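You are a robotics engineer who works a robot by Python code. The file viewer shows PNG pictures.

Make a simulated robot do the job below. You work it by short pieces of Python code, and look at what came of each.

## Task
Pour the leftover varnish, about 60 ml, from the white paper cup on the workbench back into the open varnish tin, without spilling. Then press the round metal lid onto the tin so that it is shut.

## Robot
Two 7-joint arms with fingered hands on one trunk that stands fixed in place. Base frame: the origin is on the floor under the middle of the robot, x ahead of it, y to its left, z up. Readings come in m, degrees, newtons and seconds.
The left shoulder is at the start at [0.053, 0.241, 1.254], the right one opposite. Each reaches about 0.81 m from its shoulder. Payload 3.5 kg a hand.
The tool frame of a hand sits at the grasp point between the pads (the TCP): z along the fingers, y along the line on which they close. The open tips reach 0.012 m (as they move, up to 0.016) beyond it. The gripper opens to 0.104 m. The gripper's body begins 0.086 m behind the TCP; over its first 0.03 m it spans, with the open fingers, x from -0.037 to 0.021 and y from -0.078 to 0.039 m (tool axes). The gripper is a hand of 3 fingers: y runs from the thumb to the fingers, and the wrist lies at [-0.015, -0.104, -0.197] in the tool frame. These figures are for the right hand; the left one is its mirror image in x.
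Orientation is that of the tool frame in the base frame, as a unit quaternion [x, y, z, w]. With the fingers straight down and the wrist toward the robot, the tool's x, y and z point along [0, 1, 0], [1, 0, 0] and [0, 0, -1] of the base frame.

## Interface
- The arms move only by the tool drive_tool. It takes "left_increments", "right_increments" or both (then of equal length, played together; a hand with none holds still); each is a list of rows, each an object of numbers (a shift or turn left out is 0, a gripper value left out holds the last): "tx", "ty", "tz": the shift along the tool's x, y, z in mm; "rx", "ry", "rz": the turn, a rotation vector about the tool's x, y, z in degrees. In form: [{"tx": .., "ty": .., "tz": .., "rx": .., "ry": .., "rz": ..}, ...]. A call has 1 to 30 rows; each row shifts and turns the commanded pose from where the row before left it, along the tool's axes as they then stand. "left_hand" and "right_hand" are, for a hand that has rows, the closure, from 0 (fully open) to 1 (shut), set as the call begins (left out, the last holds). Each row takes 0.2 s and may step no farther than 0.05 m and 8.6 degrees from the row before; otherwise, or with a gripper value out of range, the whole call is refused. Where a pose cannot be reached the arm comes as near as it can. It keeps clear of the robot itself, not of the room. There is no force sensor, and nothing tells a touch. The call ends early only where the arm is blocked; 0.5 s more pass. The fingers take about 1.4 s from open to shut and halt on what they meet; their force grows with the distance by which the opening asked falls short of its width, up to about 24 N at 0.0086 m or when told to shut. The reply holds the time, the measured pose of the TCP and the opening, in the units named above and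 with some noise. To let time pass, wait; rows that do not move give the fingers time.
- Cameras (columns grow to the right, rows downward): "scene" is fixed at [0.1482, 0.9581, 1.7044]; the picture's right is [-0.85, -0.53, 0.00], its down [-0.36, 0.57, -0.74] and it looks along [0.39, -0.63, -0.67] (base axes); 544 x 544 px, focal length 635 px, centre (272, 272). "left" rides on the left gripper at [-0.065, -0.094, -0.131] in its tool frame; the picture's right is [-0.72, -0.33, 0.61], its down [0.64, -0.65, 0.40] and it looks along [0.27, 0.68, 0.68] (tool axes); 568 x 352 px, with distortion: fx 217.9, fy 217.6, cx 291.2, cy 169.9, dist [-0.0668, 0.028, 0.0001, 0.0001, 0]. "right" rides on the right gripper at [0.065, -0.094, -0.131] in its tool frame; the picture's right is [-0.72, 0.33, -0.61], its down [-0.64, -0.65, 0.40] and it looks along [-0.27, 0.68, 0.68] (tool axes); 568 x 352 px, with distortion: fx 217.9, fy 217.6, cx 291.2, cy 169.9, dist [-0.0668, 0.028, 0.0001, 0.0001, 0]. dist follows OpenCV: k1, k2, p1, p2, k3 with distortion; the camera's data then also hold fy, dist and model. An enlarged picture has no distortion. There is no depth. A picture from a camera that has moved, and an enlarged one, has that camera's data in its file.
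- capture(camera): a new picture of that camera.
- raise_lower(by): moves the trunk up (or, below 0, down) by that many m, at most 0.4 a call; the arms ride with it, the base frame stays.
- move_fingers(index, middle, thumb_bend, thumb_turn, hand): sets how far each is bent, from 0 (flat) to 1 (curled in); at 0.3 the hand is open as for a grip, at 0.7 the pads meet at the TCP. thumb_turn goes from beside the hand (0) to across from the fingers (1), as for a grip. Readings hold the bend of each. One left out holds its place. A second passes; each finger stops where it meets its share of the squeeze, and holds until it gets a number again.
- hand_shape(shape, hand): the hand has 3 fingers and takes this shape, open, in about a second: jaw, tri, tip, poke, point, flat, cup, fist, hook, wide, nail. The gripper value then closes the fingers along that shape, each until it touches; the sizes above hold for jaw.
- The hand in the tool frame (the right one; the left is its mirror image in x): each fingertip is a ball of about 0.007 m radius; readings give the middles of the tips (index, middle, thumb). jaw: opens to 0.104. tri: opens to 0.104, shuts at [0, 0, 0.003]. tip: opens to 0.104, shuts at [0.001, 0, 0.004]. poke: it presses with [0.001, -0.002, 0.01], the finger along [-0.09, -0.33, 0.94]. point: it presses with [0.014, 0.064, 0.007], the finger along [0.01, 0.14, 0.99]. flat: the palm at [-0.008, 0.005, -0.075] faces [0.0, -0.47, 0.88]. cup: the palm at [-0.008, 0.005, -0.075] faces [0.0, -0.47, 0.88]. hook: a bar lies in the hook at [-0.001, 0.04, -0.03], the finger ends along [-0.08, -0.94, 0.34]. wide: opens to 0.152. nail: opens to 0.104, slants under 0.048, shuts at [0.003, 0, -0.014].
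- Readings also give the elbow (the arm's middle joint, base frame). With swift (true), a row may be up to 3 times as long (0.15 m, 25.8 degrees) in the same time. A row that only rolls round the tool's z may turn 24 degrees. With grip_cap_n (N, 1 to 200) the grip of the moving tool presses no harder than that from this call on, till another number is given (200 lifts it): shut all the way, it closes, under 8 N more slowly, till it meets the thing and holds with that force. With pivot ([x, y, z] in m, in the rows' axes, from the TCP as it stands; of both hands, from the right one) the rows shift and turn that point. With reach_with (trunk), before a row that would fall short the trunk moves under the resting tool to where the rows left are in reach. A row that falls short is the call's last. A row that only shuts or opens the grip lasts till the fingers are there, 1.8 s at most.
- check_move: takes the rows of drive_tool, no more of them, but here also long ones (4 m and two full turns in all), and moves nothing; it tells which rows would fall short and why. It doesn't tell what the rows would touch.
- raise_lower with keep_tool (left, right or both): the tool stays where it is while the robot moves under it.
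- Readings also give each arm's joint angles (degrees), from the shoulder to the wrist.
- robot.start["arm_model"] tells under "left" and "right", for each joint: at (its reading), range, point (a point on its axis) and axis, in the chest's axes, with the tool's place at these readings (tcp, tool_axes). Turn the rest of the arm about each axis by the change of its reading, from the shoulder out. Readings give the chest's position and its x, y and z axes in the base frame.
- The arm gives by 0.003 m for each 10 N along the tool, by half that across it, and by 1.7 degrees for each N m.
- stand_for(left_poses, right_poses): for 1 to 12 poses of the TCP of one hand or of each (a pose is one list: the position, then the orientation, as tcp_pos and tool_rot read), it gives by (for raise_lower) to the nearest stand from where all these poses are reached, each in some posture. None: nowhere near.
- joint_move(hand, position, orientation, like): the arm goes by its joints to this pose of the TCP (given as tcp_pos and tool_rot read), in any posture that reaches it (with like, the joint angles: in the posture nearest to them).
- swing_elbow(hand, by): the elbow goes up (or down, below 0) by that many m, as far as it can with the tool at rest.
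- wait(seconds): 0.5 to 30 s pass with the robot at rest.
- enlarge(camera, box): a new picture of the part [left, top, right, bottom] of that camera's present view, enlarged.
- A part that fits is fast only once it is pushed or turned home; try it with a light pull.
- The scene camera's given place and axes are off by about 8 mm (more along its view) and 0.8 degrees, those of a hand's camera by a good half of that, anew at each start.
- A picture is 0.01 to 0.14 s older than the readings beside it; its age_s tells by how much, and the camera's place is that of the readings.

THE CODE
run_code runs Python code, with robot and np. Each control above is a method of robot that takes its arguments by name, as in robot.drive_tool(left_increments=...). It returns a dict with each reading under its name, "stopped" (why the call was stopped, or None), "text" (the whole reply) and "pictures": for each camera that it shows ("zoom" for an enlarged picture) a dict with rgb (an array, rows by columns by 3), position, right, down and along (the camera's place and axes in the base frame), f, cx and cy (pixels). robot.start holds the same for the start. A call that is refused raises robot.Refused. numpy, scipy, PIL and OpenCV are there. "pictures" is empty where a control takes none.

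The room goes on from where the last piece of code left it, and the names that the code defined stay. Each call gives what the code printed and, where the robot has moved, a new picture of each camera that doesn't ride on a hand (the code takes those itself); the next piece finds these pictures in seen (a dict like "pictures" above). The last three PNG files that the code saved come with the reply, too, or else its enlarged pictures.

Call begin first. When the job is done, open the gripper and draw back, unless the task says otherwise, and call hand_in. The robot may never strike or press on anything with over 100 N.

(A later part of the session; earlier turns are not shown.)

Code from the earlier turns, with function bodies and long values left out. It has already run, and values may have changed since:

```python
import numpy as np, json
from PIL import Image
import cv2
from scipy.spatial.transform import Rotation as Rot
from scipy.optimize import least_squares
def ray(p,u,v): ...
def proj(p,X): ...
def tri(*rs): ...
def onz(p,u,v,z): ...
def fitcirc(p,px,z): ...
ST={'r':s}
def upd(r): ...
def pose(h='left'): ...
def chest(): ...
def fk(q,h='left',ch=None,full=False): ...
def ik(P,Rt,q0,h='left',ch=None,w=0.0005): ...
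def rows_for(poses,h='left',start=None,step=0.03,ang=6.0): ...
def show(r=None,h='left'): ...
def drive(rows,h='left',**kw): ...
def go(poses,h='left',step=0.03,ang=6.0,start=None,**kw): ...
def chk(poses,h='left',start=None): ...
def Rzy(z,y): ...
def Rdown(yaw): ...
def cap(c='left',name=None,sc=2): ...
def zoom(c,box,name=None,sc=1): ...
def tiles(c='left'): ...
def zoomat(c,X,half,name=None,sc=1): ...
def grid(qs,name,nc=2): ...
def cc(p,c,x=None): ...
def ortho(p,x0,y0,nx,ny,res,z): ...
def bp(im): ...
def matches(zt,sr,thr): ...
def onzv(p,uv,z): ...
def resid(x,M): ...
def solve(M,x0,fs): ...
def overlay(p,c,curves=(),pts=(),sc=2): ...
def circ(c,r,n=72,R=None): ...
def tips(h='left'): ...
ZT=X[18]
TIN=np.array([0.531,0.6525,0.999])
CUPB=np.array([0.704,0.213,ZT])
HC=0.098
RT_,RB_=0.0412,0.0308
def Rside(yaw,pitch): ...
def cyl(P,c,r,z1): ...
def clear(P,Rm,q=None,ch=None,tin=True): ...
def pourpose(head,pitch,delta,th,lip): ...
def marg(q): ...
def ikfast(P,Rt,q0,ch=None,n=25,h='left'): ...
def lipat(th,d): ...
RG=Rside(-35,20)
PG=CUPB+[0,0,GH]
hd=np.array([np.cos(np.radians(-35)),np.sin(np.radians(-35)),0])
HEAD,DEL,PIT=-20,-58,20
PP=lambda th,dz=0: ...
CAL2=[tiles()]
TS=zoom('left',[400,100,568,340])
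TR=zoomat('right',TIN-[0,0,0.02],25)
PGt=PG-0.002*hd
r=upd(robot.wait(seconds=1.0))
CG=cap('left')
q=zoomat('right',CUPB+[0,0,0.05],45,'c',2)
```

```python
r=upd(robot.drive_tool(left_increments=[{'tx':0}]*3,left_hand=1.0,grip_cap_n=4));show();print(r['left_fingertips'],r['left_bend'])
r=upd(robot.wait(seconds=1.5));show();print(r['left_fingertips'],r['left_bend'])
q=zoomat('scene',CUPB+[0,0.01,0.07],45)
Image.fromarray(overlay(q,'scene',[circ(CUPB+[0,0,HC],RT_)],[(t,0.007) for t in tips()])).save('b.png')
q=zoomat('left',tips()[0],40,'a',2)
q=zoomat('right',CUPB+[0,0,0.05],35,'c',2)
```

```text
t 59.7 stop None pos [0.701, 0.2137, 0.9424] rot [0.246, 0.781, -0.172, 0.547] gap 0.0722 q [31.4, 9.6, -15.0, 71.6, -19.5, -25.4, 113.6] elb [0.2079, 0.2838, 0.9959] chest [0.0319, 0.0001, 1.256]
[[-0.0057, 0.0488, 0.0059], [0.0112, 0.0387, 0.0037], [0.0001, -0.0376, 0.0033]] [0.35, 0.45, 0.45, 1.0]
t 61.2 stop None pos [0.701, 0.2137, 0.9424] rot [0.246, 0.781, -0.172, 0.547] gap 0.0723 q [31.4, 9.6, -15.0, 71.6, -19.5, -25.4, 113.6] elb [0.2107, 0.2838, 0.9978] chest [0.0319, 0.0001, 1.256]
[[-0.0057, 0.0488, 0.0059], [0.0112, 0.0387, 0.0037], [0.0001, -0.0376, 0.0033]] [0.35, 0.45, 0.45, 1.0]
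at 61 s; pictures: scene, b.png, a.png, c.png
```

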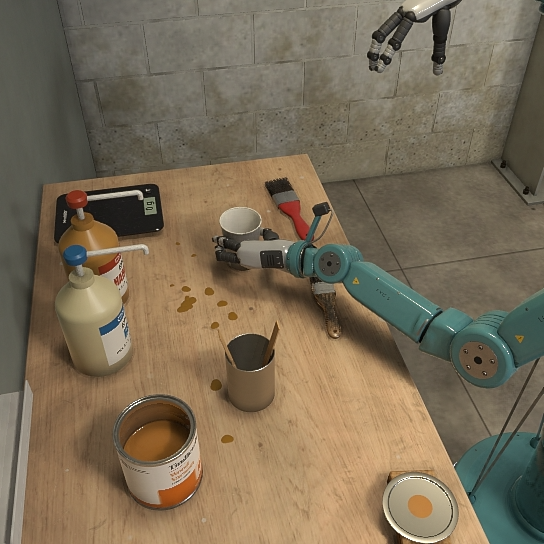

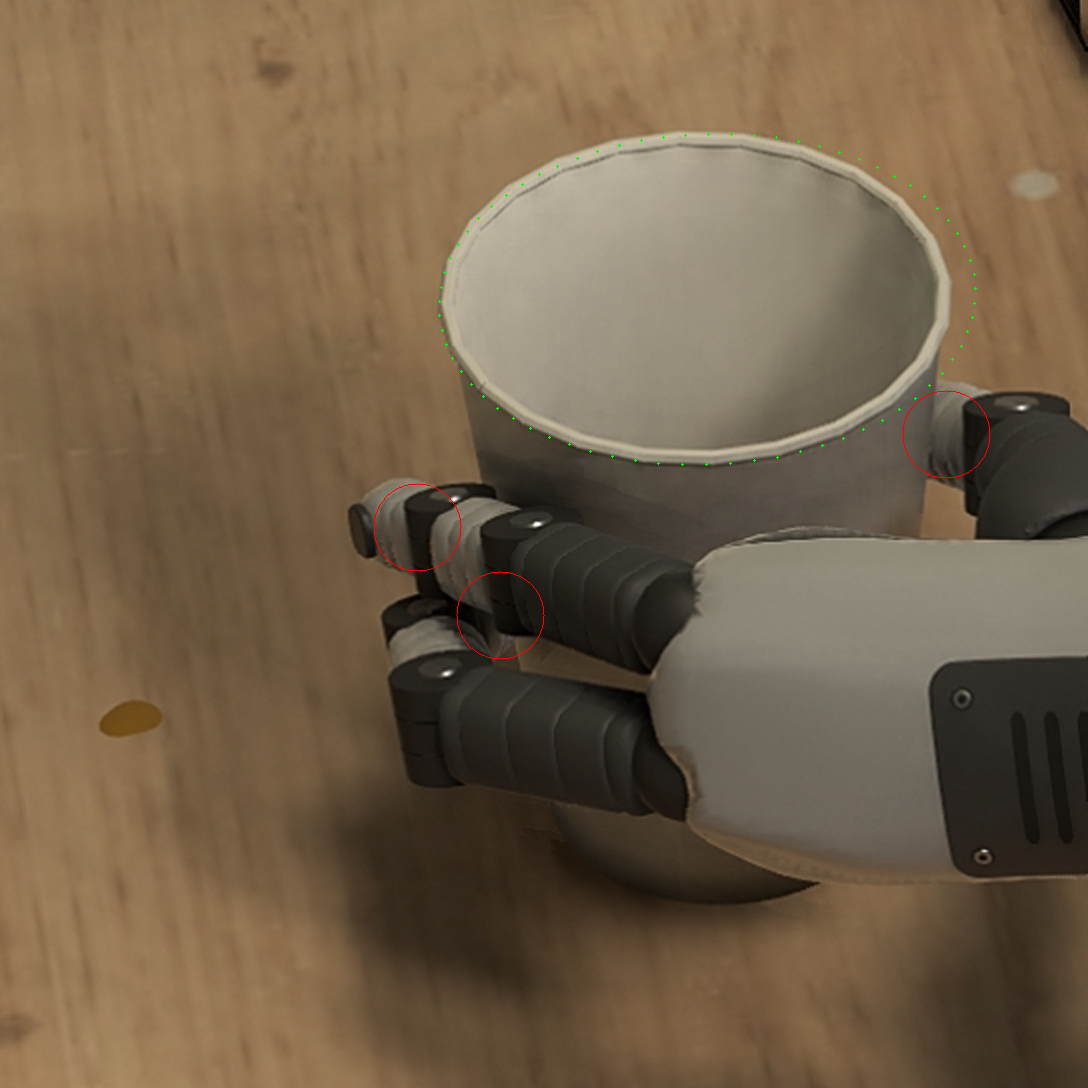

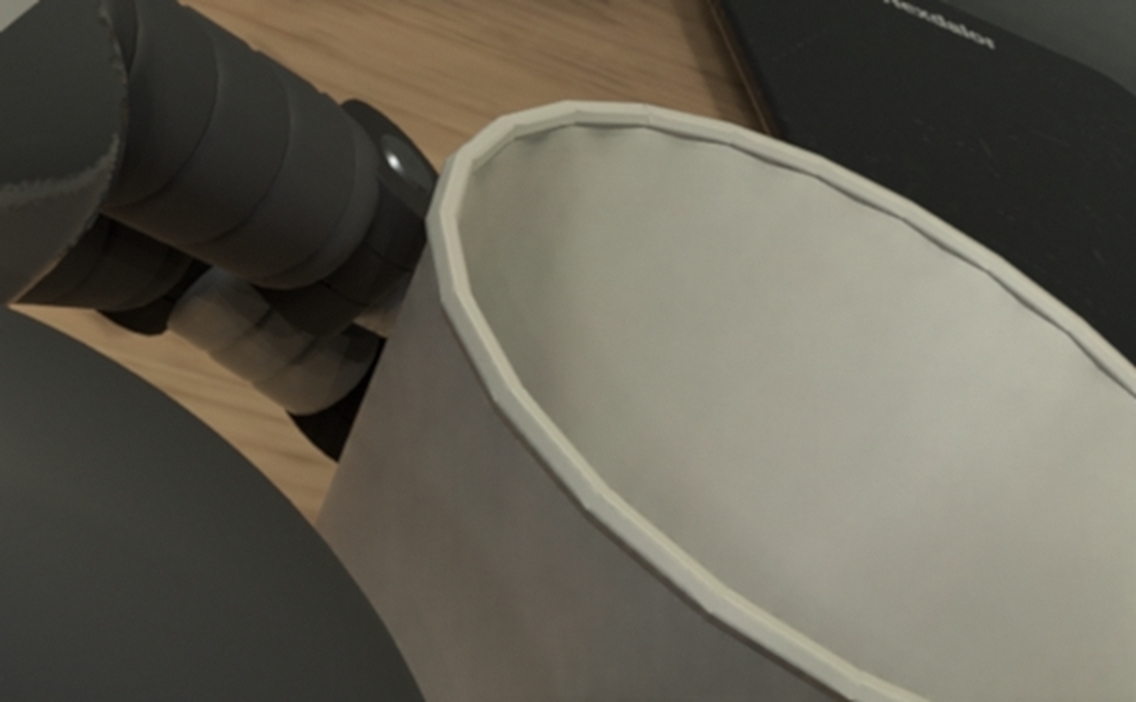

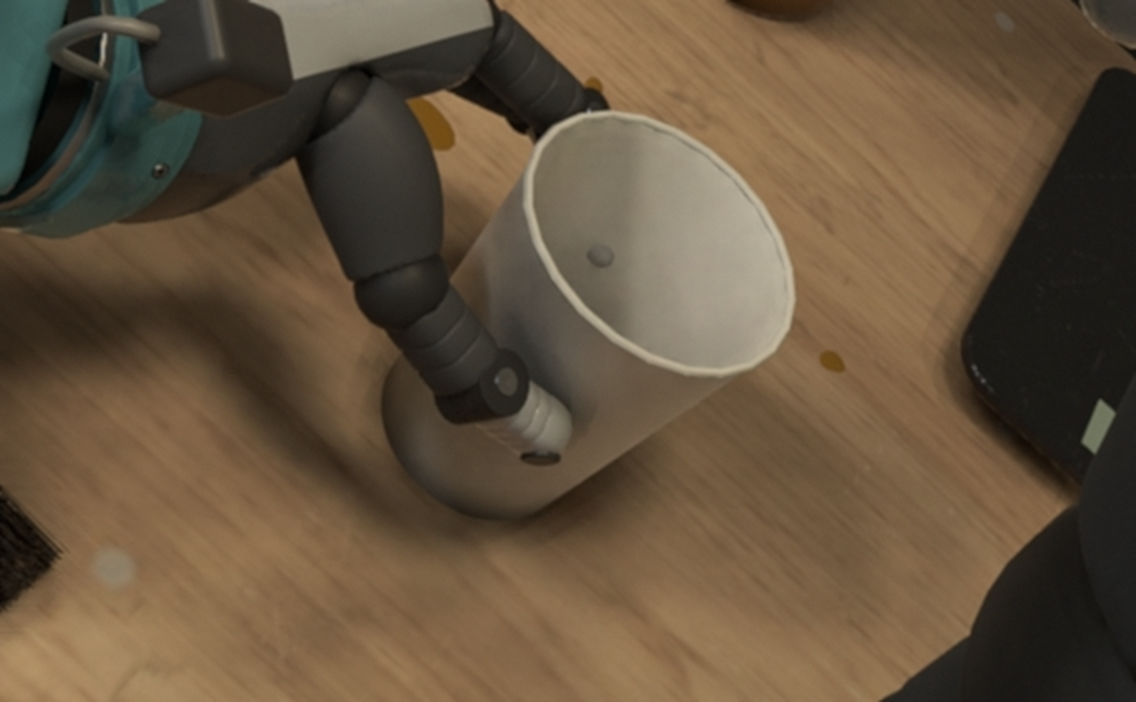

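```python
G0=pose()
RIM0=zoom('left',[250,125,400,245])
go([(G0[0]+[0,0,0.035],G0[1])],step=0.007,grip_cap_n=5)
upd(robot.wait(seconds=1.0));print(ST['r']['left_fingertips'],ST['r']['left_bend'])
RIM1=zoom('left',[250,125,400,245])
def tocur(P):
    p,r=pose();return p+r.apply(G0[1].inv().apply(np.array(P)-G0[0]))
cupc=lambda:[tocur(circ(CUPB,RB_)),tocur(circ(CUPB+[0,0,HC],RT_))]
grid([RIM0,RIM1],'a')
q=zoomat('scene',CUPB+[0,0,0.07],55)
Image.fromarray(overlay(q,'scene',cupc(),[(t,0.007) for t in tips()])).save('b.png')
q=zoomat('right',CUPB+[0,0,0.08],40)
Image.fromarray(overlay(q,'right',cupc(),[(t,0.007) for t in tips()])).save('c.png')
```

```text
err mm [-2.1  1.3  0.5] deg 0.11
t 62.6 stop None pos [0.6989, 0.215, 0.9779] rot [0.247, 0.781, -0.172, 0.547] gap 0.0724 q [32.4, 12.9, -17.9, 78.5, -14.8, -32.7, 112.8] elb [0.2145, 0.2961, 1.0051] chest [0.0319, 0.0001, 1.256]
[[-0.0057, 0.0488, 0.0059], [0.0112, 0.0387, 0.0037], [0.0001, -0.0376, 0.0033]] [0.35, 0.45, 0.45, 0.99]
at 64 s; pictures: scene, a.png, b.png, c.png
```

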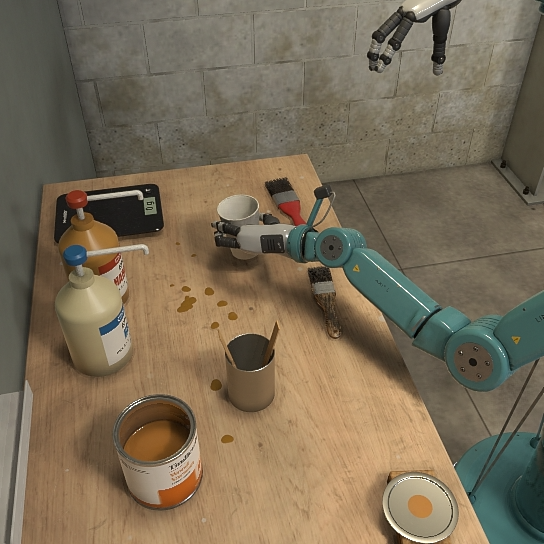

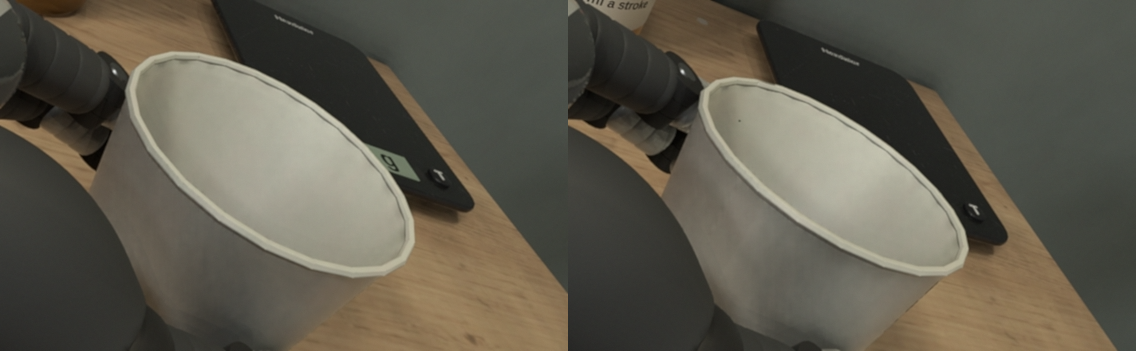

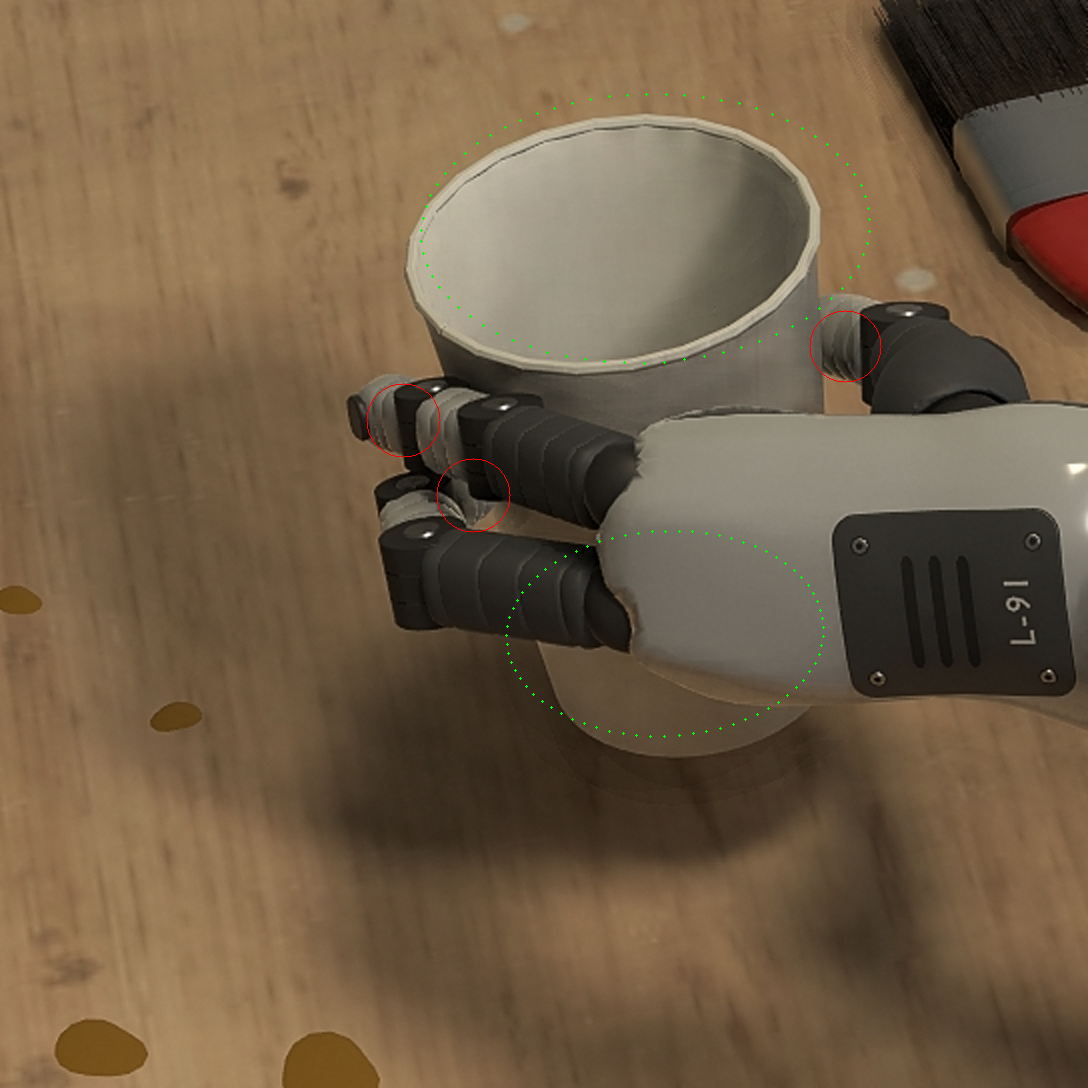

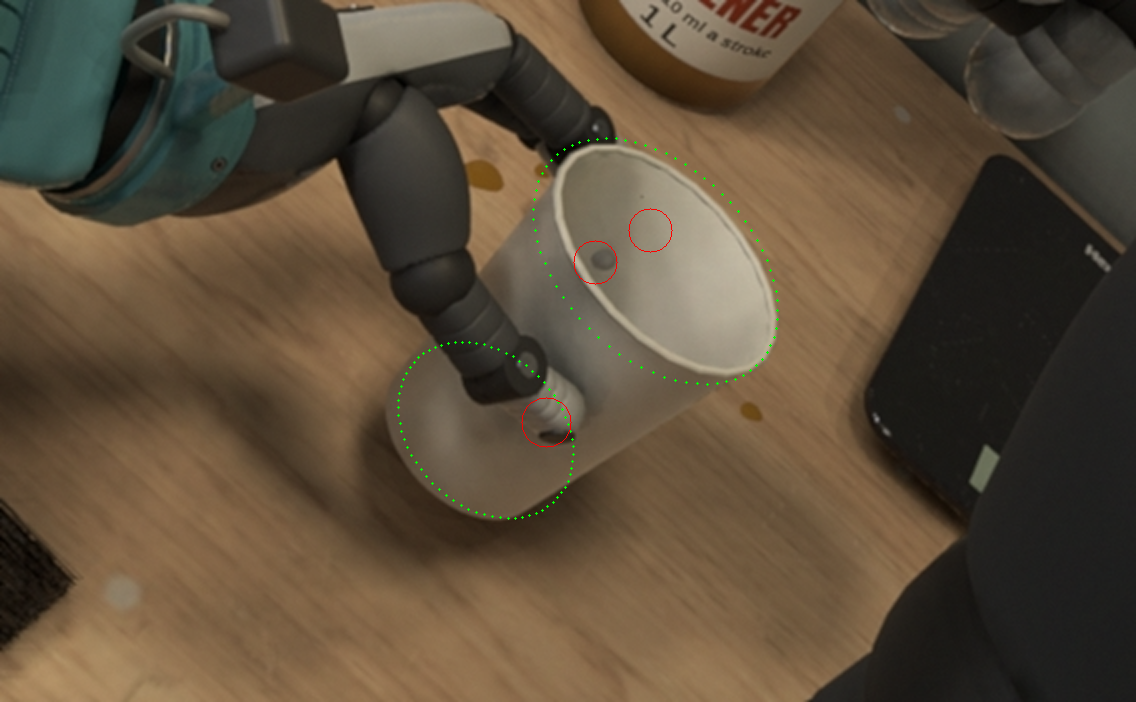

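```python
qR=q;qS=zoomat('scene',CUPB+[0,0,0.07],55)
pS=np.array([(408,270),(420,222),(455,180),(530,133),(640,115),(740,130),(800,170),(820,215),(803,275),(750,327),(680,362),(600,374),(520,366),(450,336),(418,303)])/2
pL=np.array([(699,100),(712,82),(740,78),(790,88),(850,120),(905,162),(950,208),(968,248),(958,269),(920,276),(860,256),(790,212),(735,160),(706,125)])-[568,0]
pR=np.array([(554,195),(565,160),(600,145),(650,155),(710,198),(758,255),(777,315),(765,358),(725,375),(670,360),(610,310),(570,250)])/2
def ell(x,n=240):
    t=np.linspace(0,2*np.pi,n,endpoint=False);R=Rot.from_rotvec([x[3],x[4],0])*Rot.from_euler('z',x[7])
    return x[:3]+R.apply(np.c_[x[5]*np.cos(t),x[6]*np.sin(t),0*t])
def curved(uv,px):
    a=uv;b=np.roll(uv,-1,0);d=b-a
    t=np.clip(((px[:,None]-a)*d).sum(2)/(d*d).sum(1),0,1)
    return np.linalg.norm(px[:,None]-(a+t[...,None]*d),axis=2).min(1)
def fitrim(obs,x0):
    def f(x):
        E=ell(x);return np.concatenate([curved(proj(p,E),px)/p['f']*np.linalg.norm(x[:3]-p['position'])*1000*w for p,px,w in obs])
    r=least_squares(f,x0,x_scale=[.001]*3+[.02]*2+[.001]*2+[.2]);return r.x,np.abs(r.fun).max()
x,e=fitrim([(cc(qS,'scene'),pS,1),(cc(RIM1,'left'),pL,1),(cc(qR,'right'),pR,0.3)],np.r_[tocur(CUPB+[0,0,HC]),0,0,0.041,0.039,np.radians(-35)])
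print(x,e,np.degrees(x[3:5]))
p,r_=pose();cT=r_.inv().apply(x[:3]-p);aT=r_.inv().apply(Rot.from_rotvec([x[3],x[4],0]).apply([0,0,1]));print(cT,aT)
ET=r_.inv().apply(ell(x,72)-p)
G1=pose()
d0=np.array([np.cos(np.radians(-35+DEL)),np.sin(np.radians(-35+DEL)),0])
go([(G1[0]+[-0.01,0.01,0.03],Rot.from_rotvec(np.cross([0,0,1],d0)*np.radians(40))*G1[1])],step=0.01,ang=3)
upd(robot.wait(seconds=2.0));print(ST['r']['left_fingertips'],ST['r']['left_bend'])
RIM2=zoom('left',[250,125,400,245])
def rimnow():
    p,r=pose();return p+r.apply(ET)
Image.fromarray(overlay(RIM2,'left',[rimnow()])).save('a.png')
q=zoomat('right',pose()[0],45)
Image.fromarray(overlay(q,'right',[rimnow()])).save('c.png')
```

```text
[ 0.7087  0.2152  1.0099 -0.0284  0.1071  0.0415  0.0383 -0.7137] 1.2087374295532352 [-1.626   6.1336]
[-0.033   0.0058 -0.0037] [-0.9583  0.0849 -0.2728]
err mm [ 1.  -1.7  0.5] deg 0.4
t 66.9 stop None pos [0.69, 0.2232, 1.0082] rot [0.424, 0.783, 0.11, 0.442] gap 0.0723 q [34.7, 17.4, -27.7, 85.5, -33.2, -43.7, 96.4] elb [0.2174, 0.3194, 1.0116] chest [0.032, 0.0001, 1.2559]
[[-0.0057, 0.0488, 0.0059], [0.0112, 0.0387, 0.0037], [0.001, -0.0377, 0.0034]] [0.35, 0.45, 0.45, 1.0]
at 69 s; pictures: scene, a.png, c.png
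```

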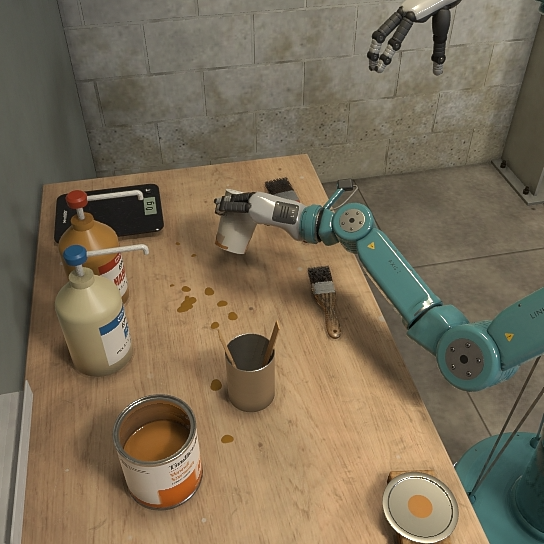

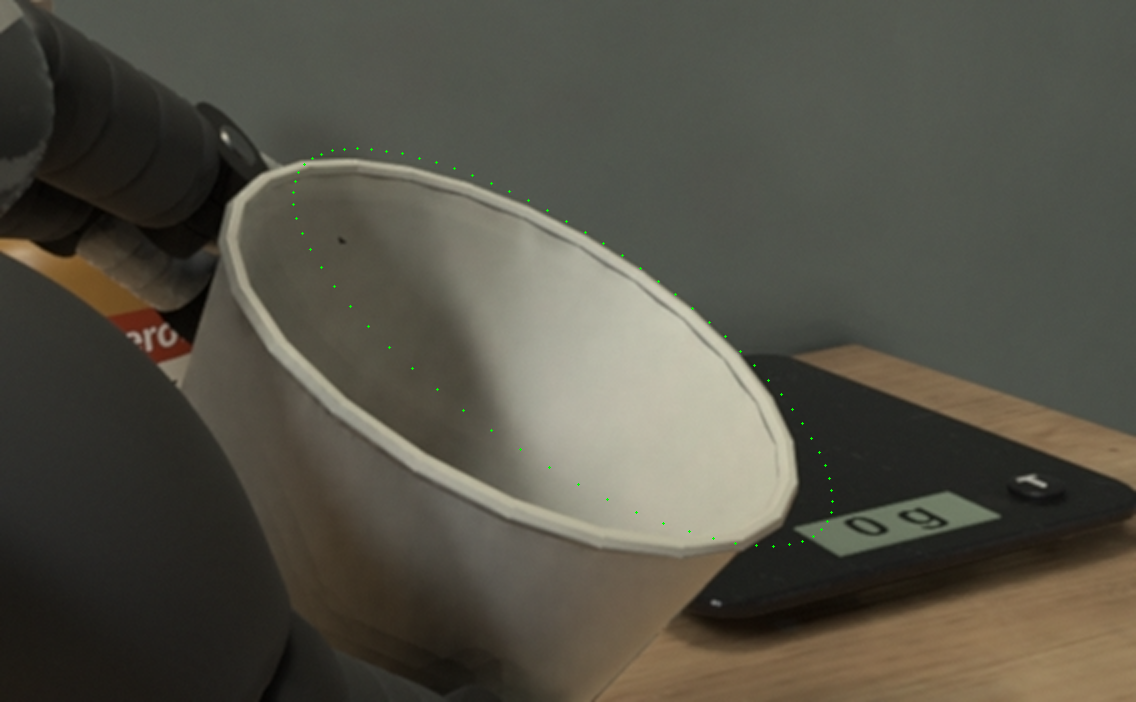

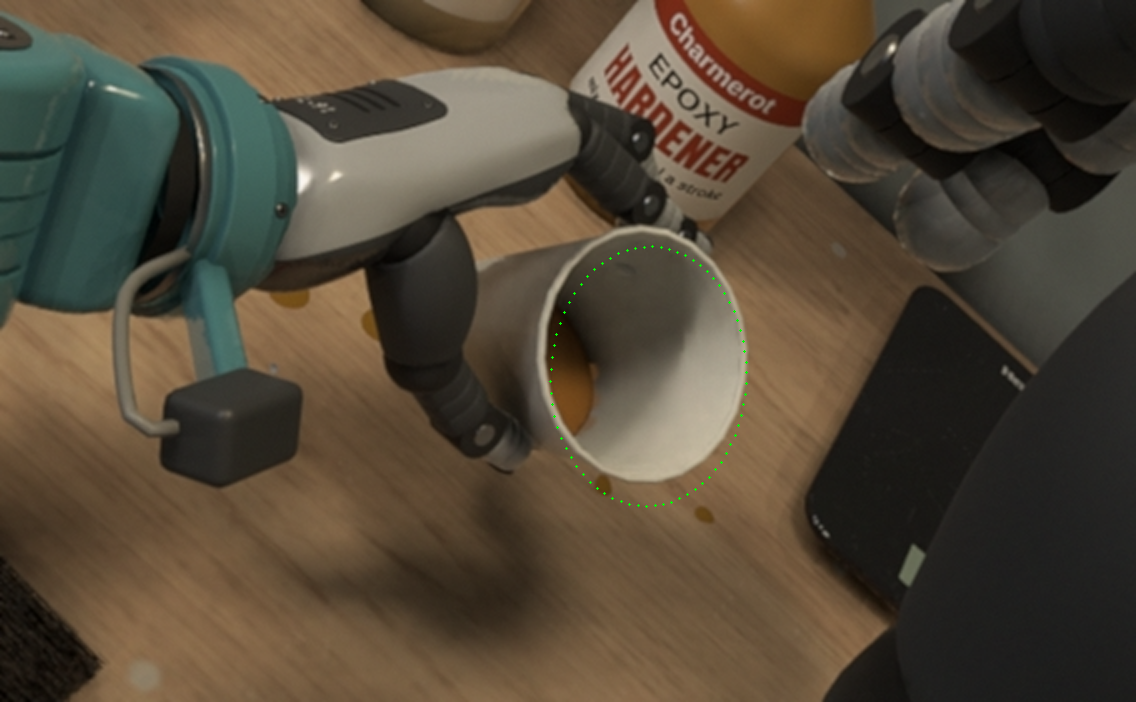

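```python
go([(G1[0],G1[1])],step=0.01,ang=3)
upd(robot.wait(seconds=1.0));print(ST['r']['left_fingertips'],ST['r']['left_bend'])
RIM2=zoom('left',[250,125,400,245])
Image.fromarray(overlay(RIM2,'left',[rimnow()])).save('a.png')
qS=zoomat('scene',CUPB+[0,0,0.07],55)
Image.fromarray(overlay(qS,'scene',[rimnow()])).save('b.png')
qR=zoomat('right',pose()[0],40)
Image.fromarray(overlay(qR,'right',[rimnow()])).save('c.png')
```

```text
err mm [ 0.8  1.6 -1.5] deg 0.44
t 76.5 stop None pos [0.6998, 0.2165, 0.9762] rot [0.244, 0.78, -0.171, 0.55] gap 0.0723 q [32.0, 12.6, -17.1, 78.2, -15.3, -31.7, 112.7] elb [0.212, 0.2951, 1.0043] chest [0.0319, 0.0001, 1.2563]
[[-0.0057, 0.0488, 0.0059], [0.0112, 0.0387, 0.0037], [0.0, -0.0382, 0.0033]] [0.35, 0.46, 0.45, 1.0]
at 78 s; pictures: scene, a.png, b.png, c.png
```

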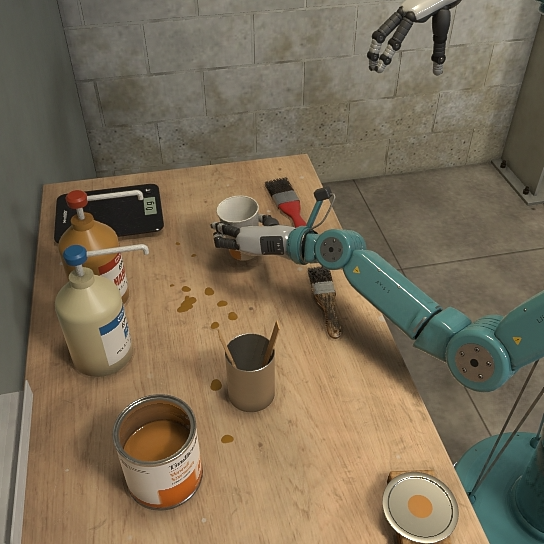

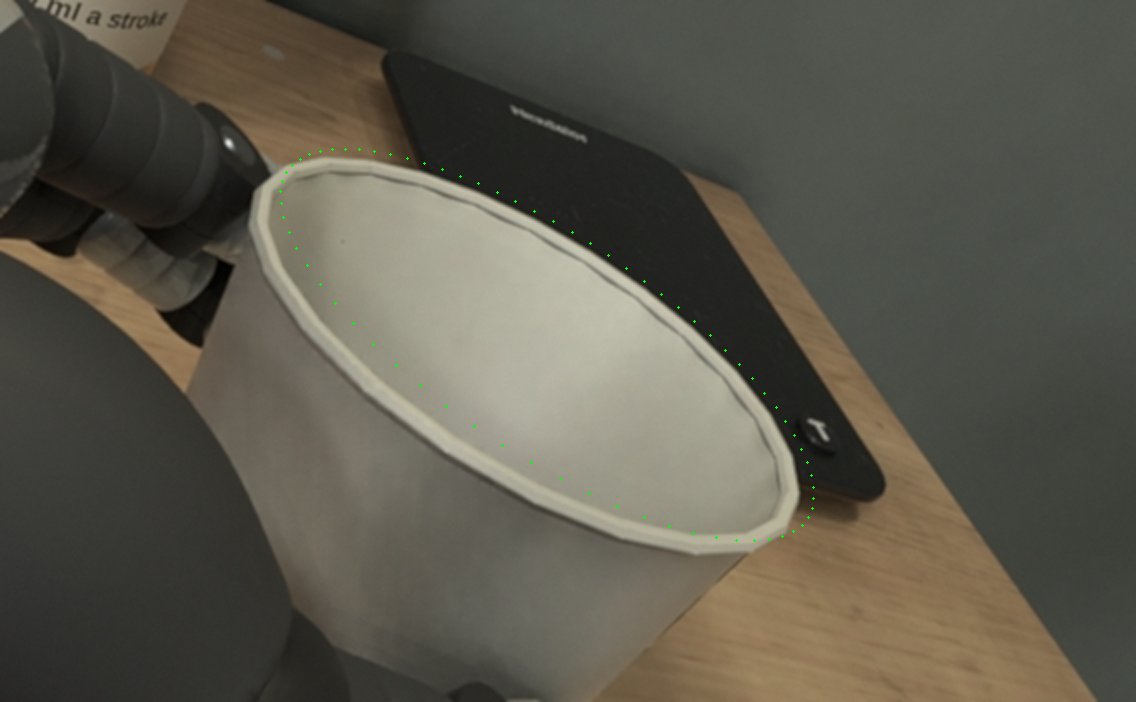

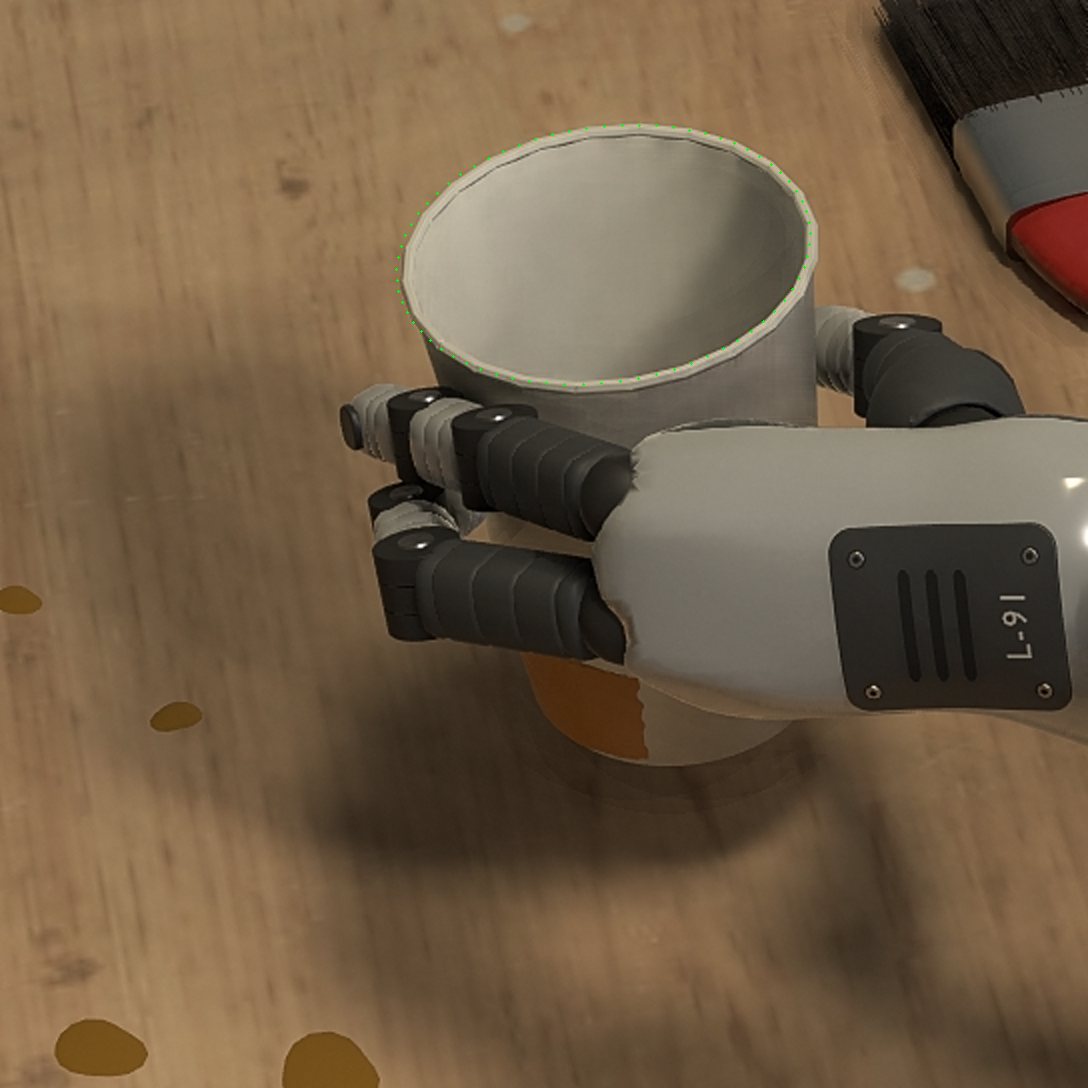

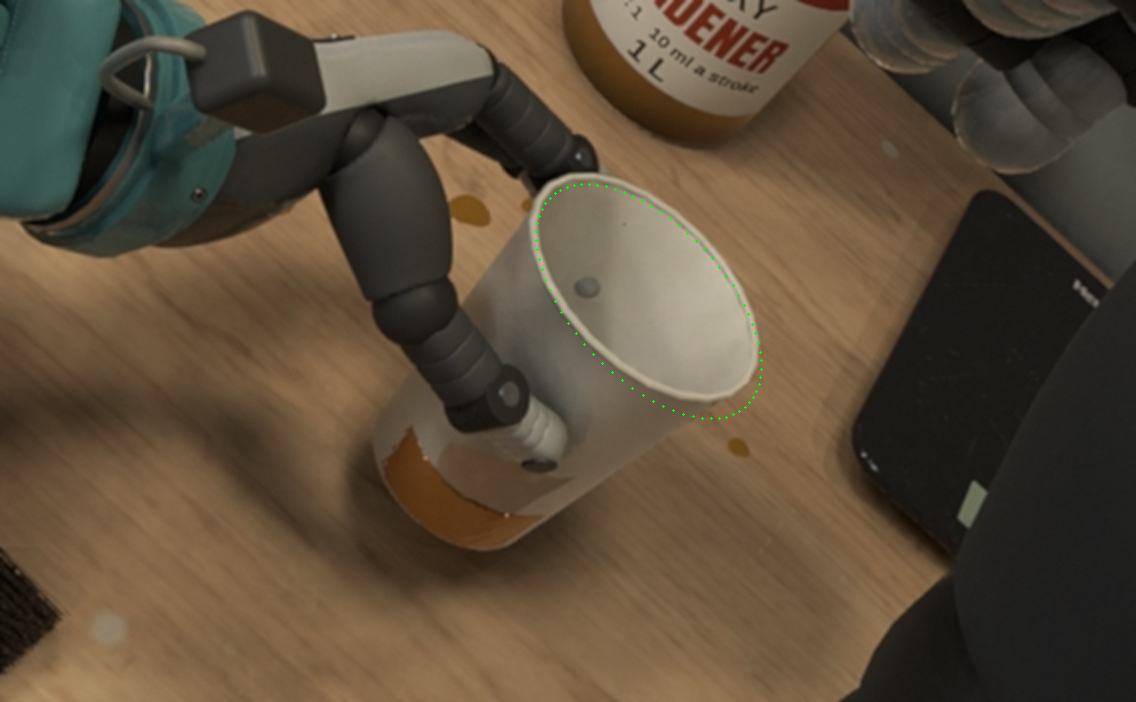

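```python
pL=np.array([(250,220),(256,188),(285,165),(335,156),(400,166),(480,198),(570,246),(660,306),(735,372),(785,440),(801,495),(788,532),(750,552),(695,555),(615,537),(530,502),(440,448),(360,385),(298,324),(262,265)])/2
pS=np.array([(402,280),(415,228),(450,185),(525,141),(635,124),(735,139),(797,180),(818,228),(802,288),(748,343),(675,380),(595,392),(515,384),(445,352),(412,316)])/2
pR=np.array([(530,225),(540,188),(575,172),(625,183),(685,224),(735,280),(759,345),(748,385),(705,403),(650,388),(590,338),(545,280)])/2
x,e=fitrim([(cc(qS,'scene'),pS,1),(cc(RIM2,'left'),pL,1),(cc(qR,'right'),pR,0.3)],x)
print(x,e,np.degrees(x[3:5]))
p,r_=pose();Rc=Rot.from_rotvec([x[3],x[4],0]);base=x[:3]-Rc.apply([0,0,HC]);print(base)
Rn=Rc.inv()*r_;off=Rc.inv().apply(p-base);print(off,CUPB+off,G0[0])
go([(CUPB+off+[0,0,0.02],Rn)],step=0.008,ang=2)
go([(CUPB+off+[0,0,0.004],Rn)],step=0.004)
qS=zoomat('scene',CUPB+[0,0,0.05],55)
Image.fromarray(overlay(qS,'scene',[circ(CUPB,RB_),circ(CUPB+[0,0,HC],RT_)])).save('b.png')
qR=zoomat('right',CUPB+[0,0,0.04],40)
Image.fromarray(overlay(qR,'right',[circ(CUPB,RB_),circ(CUPB+[0,0,HC],RT_)])).save('c.png')
```

```text
[ 0.7075  0.2179  1.008  -0.0342  0.0784  0.0425  0.0385 -0.629 ] 2.4037393637209723 [-1.9583  4.4935]
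[0.6998 0.2146 0.9104]
[-0.0049  0.0004  0.0662] [0.6991 0.2134 0.9489] [0.701  0.2137 0.9424]
err mm [-0.0204 -0.1553  1.3328] deg 0.18
t 83.2 stop None pos [0.6991, 0.2132, 0.9702] rot [0.262, 0.76, -0.147, 0.576] gap 0.0723 q [29.9, 8.8, -13.5, 75.5, -25.2, -23.9, 115.1] elb [0.2034, 0.2789, 0.996] chest [0.0319, 0.0001, 1.2563]
err mm [-0.5204  0.0447 -0.4672] deg 0.15
t 84.6 stop None pos [0.6986, 0.2134, 0.9524] rot [0.262, 0.76, -0.148, 0.576] gap 0.0723 q [29.6, 7.7, -12.6, 72.2, -29.3, -20.7, 118.2] elb [0.2051, 0.2729, 0.9944] chest [0.0325, -0.0005, 1.2563]
at 85 s; pictures: scene, b.png, c.png
```

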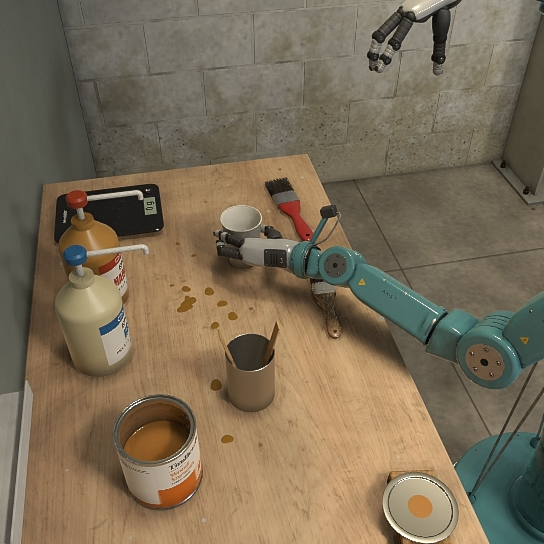

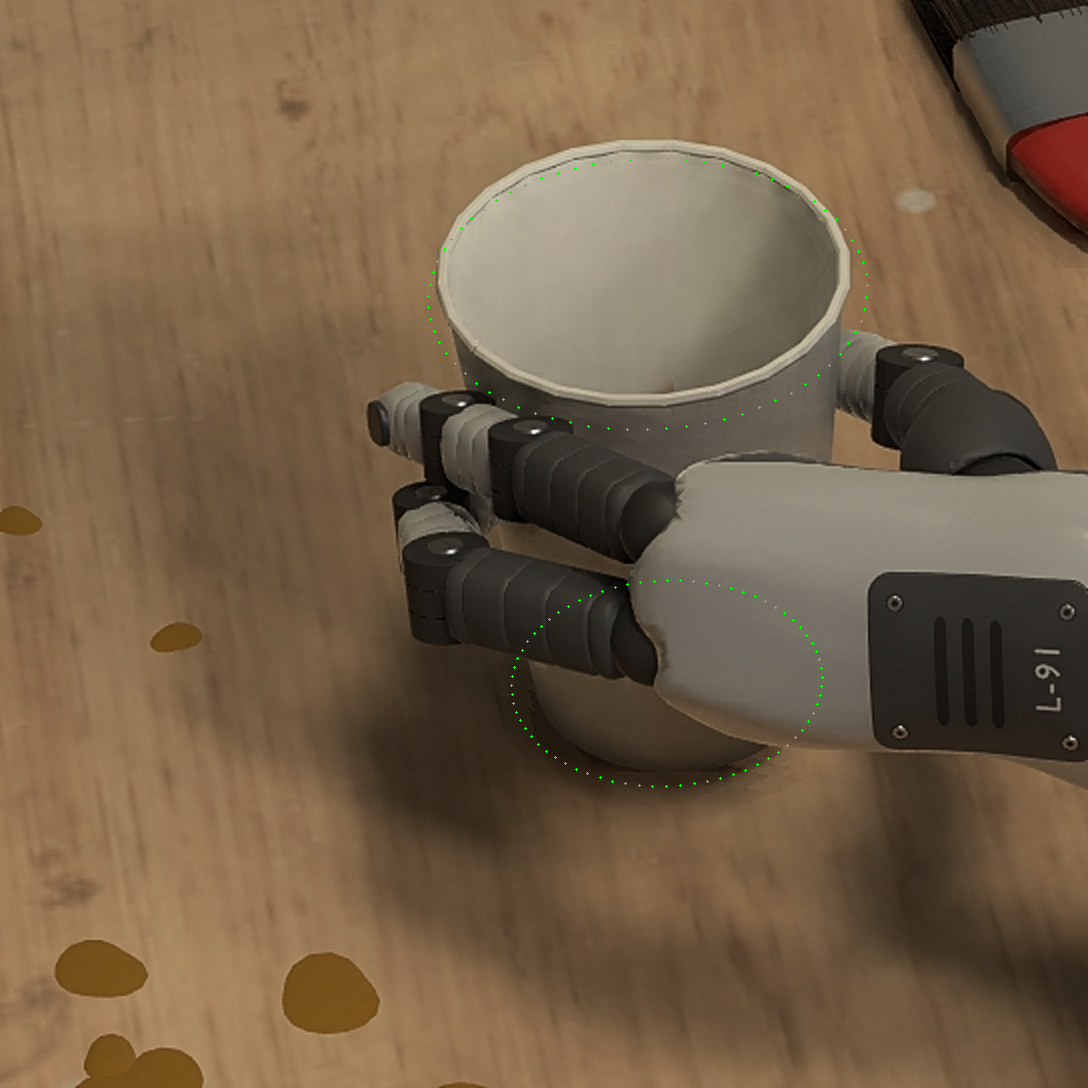

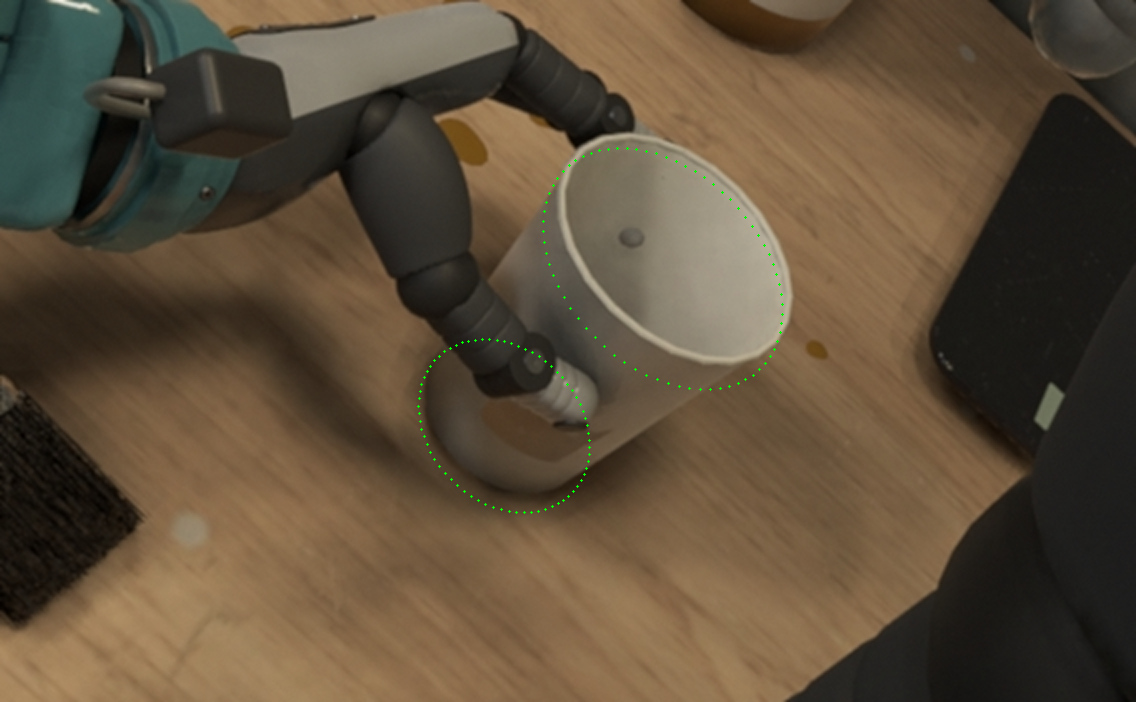

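```python
p,r_=pose()
go([(p-[0,0,0.006],r_)],step=0.002)
r=upd(robot.drive_tool(left_increments=[{'tx':0}],left_hand=0.0));upd(robot.wait(seconds=0.8));show();print(ST['r']['left_fingertips'])
qS=zoomat('scene',CUPB+[0,0,0.05],55)
Image.fromarray(overlay(qS,'scene',[circ(CUPB,RB_),circ(CUPB+[0,0,HC],RT_)])).save('b.png')
qR=zoomat('right',CUPB+[0,0,0.04],40)
Image.fromarray(overlay(qR,'right',[circ(CUPB,RB_),circ(CUPB+[0,0,HC],RT_)])).save('c.png')
```

```text
err mm [-0.6 -1.6  1.1] deg 0.19
t 85.7 stop None pos [0.698, 0.2118, 0.9475] rot [0.262, 0.759, -0.147, 0.577] gap 0.0729 q [29.4, 6.8, -11.6, 71.1, -30.8, -19.4, 118.4] elb [0.2004, 0.2698, 0.9913] chest [0.0322, -0.0005, 1.2563]
t 91.6 stop None pos [0.6983, 0.2116, 0.9471] rot [0.262, 0.76, -0.148, 0.576] gap 0.0981 q [29.4, 6.8, -11.6, 71.0, -30.8, -19.4, 118.4] elb [0.2004, 0.2698, 0.9913] chest [0.0324, -0.0004, 1.2563]
[[-0.0049, 0.0539, 0.0046], [0.0109, 0.0588, 0.0041], [0.0, -0.06, 0.0024]]
at 92 s; pictures: scene, b.png, c.png
```

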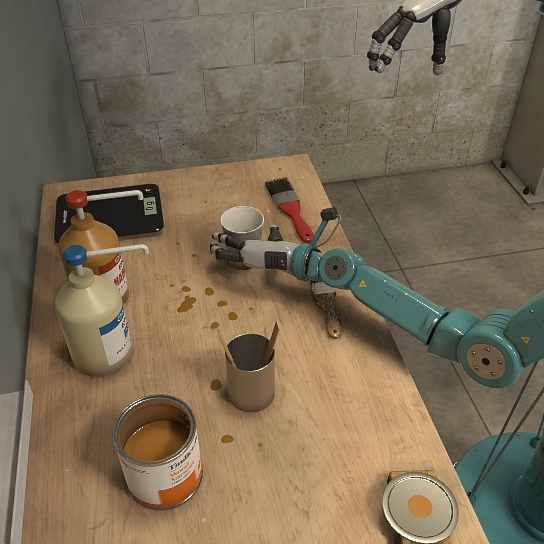

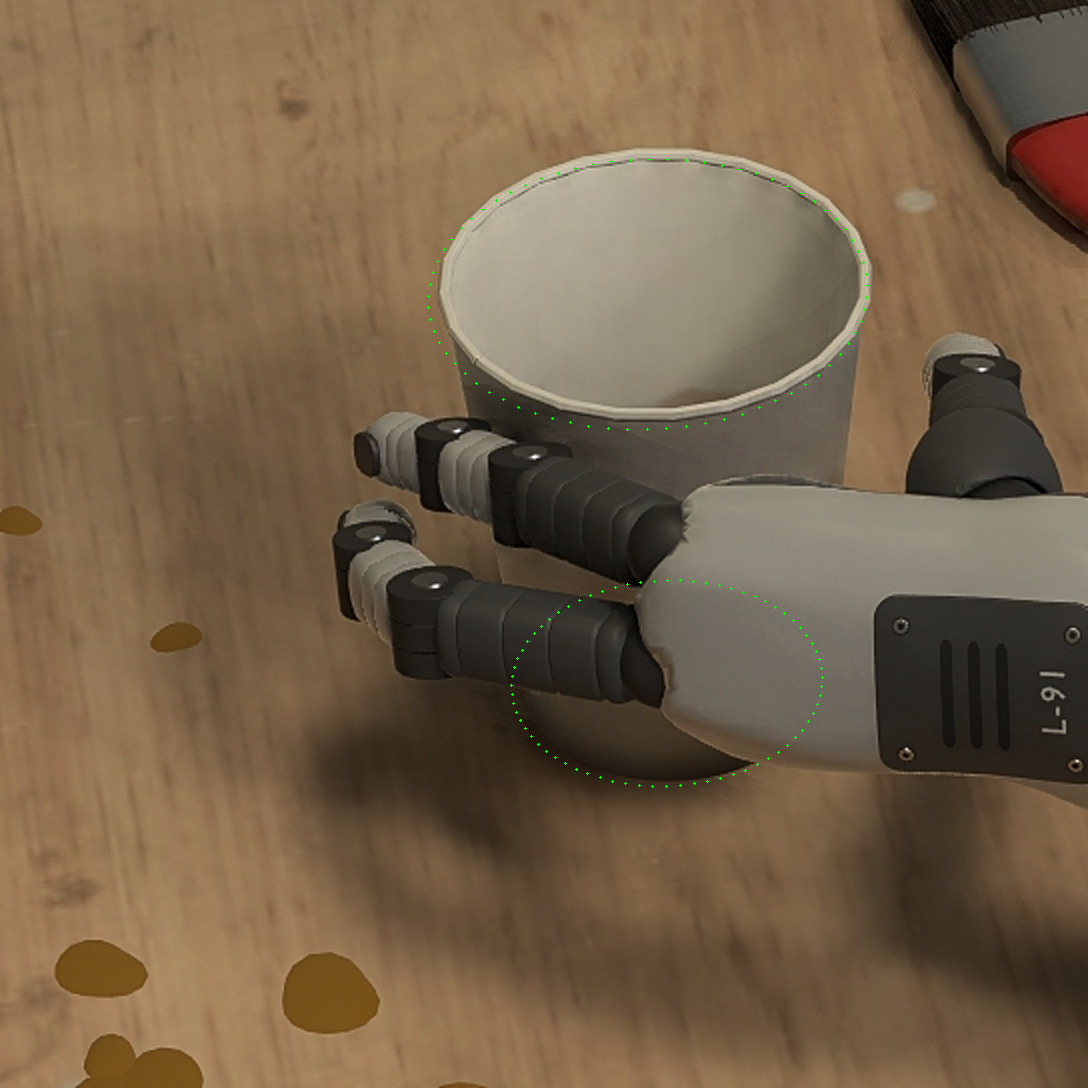

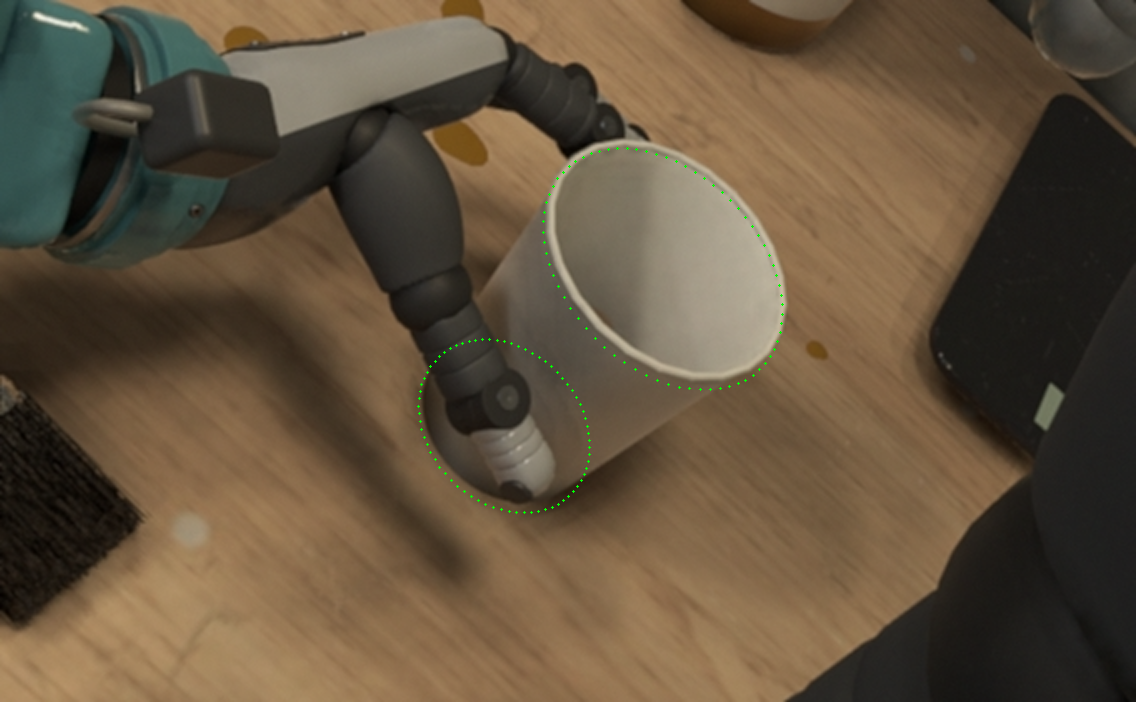

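```python
p,r_=pose();S_=cc(qS,'scene');R_=cc(qR,'right')
def T_(a,b):
    X_,e=tri(ray(S_,a[0]/2,a[1]/2),ray(R_,b[0]/2,b[1]/2));return r_.inv().apply(X_-p),e
print('PIP',T_((533,455),(608,122)));print('thumb IP',T_((985,365),(508,398)));print('thumb MCP',T_((985,460),(435,295)));print('idx MCP',T_((660,535),(520,75)))
pS=np.array([(439,285),(455,232),(495,195),(570,161),(660,148),(750,157),(830,197),(872,268),(858,328),(805,380),(735,410),(665,420),(585,413),(505,386),(452,335)])/2
print(fitcirc(S_,pS,ZT+HC))
# slice of the tool plane x=0 as the right camera sees it
for nm,(c_,q_) in {'a':('right',qR),'b':('scene',qS)}.items():
    g=np.mgrid[0:400,0:400].reshape(2,-1).T*0.0005
    P=p+r_.apply(np.c_[np.full(len(g),-0.005),0.1-g[:,1],0.06-g[:,0]])
    uv=(proj(cc(q_,c_),P)-0.5).astype(np.float32)
    im=cv2.remap(q_['rgb'],uv[:,0].reshape(400,400),uv[:,1].reshape(400,400),cv2.INTER_LINEAR)
    im=cv2.resize(im,None,fx=2,fy=2)
    for k in range(0,800,80): im[k,:]=(0,160,0);im[:,k]=(0,160,0)
    cv2.circle(im,(400,240),4,(255,0,0),-1)
    Image.fromarray(im).save(nm+'.png')
```

```text
PIP (array([-0.0193,  0.0429, -0.0397]), [0.0009, 0.0009])
thumb IP (array([-0.0129, -0.053 , -0.0229]), [0.0008, 0.0008])
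thumb MCP (array([-0.0068, -0.0401, -0.0541]), [0.0004, 0.0004])
idx MCP (array([-0.0145,  0.0315, -0.072 ]), [0.0026, 0.0026])
(array([0.7046, 0.2095, 0.0414]), np.float64(0.0006322717941003725))
at 92 s; pictures: a.png, b.png
```

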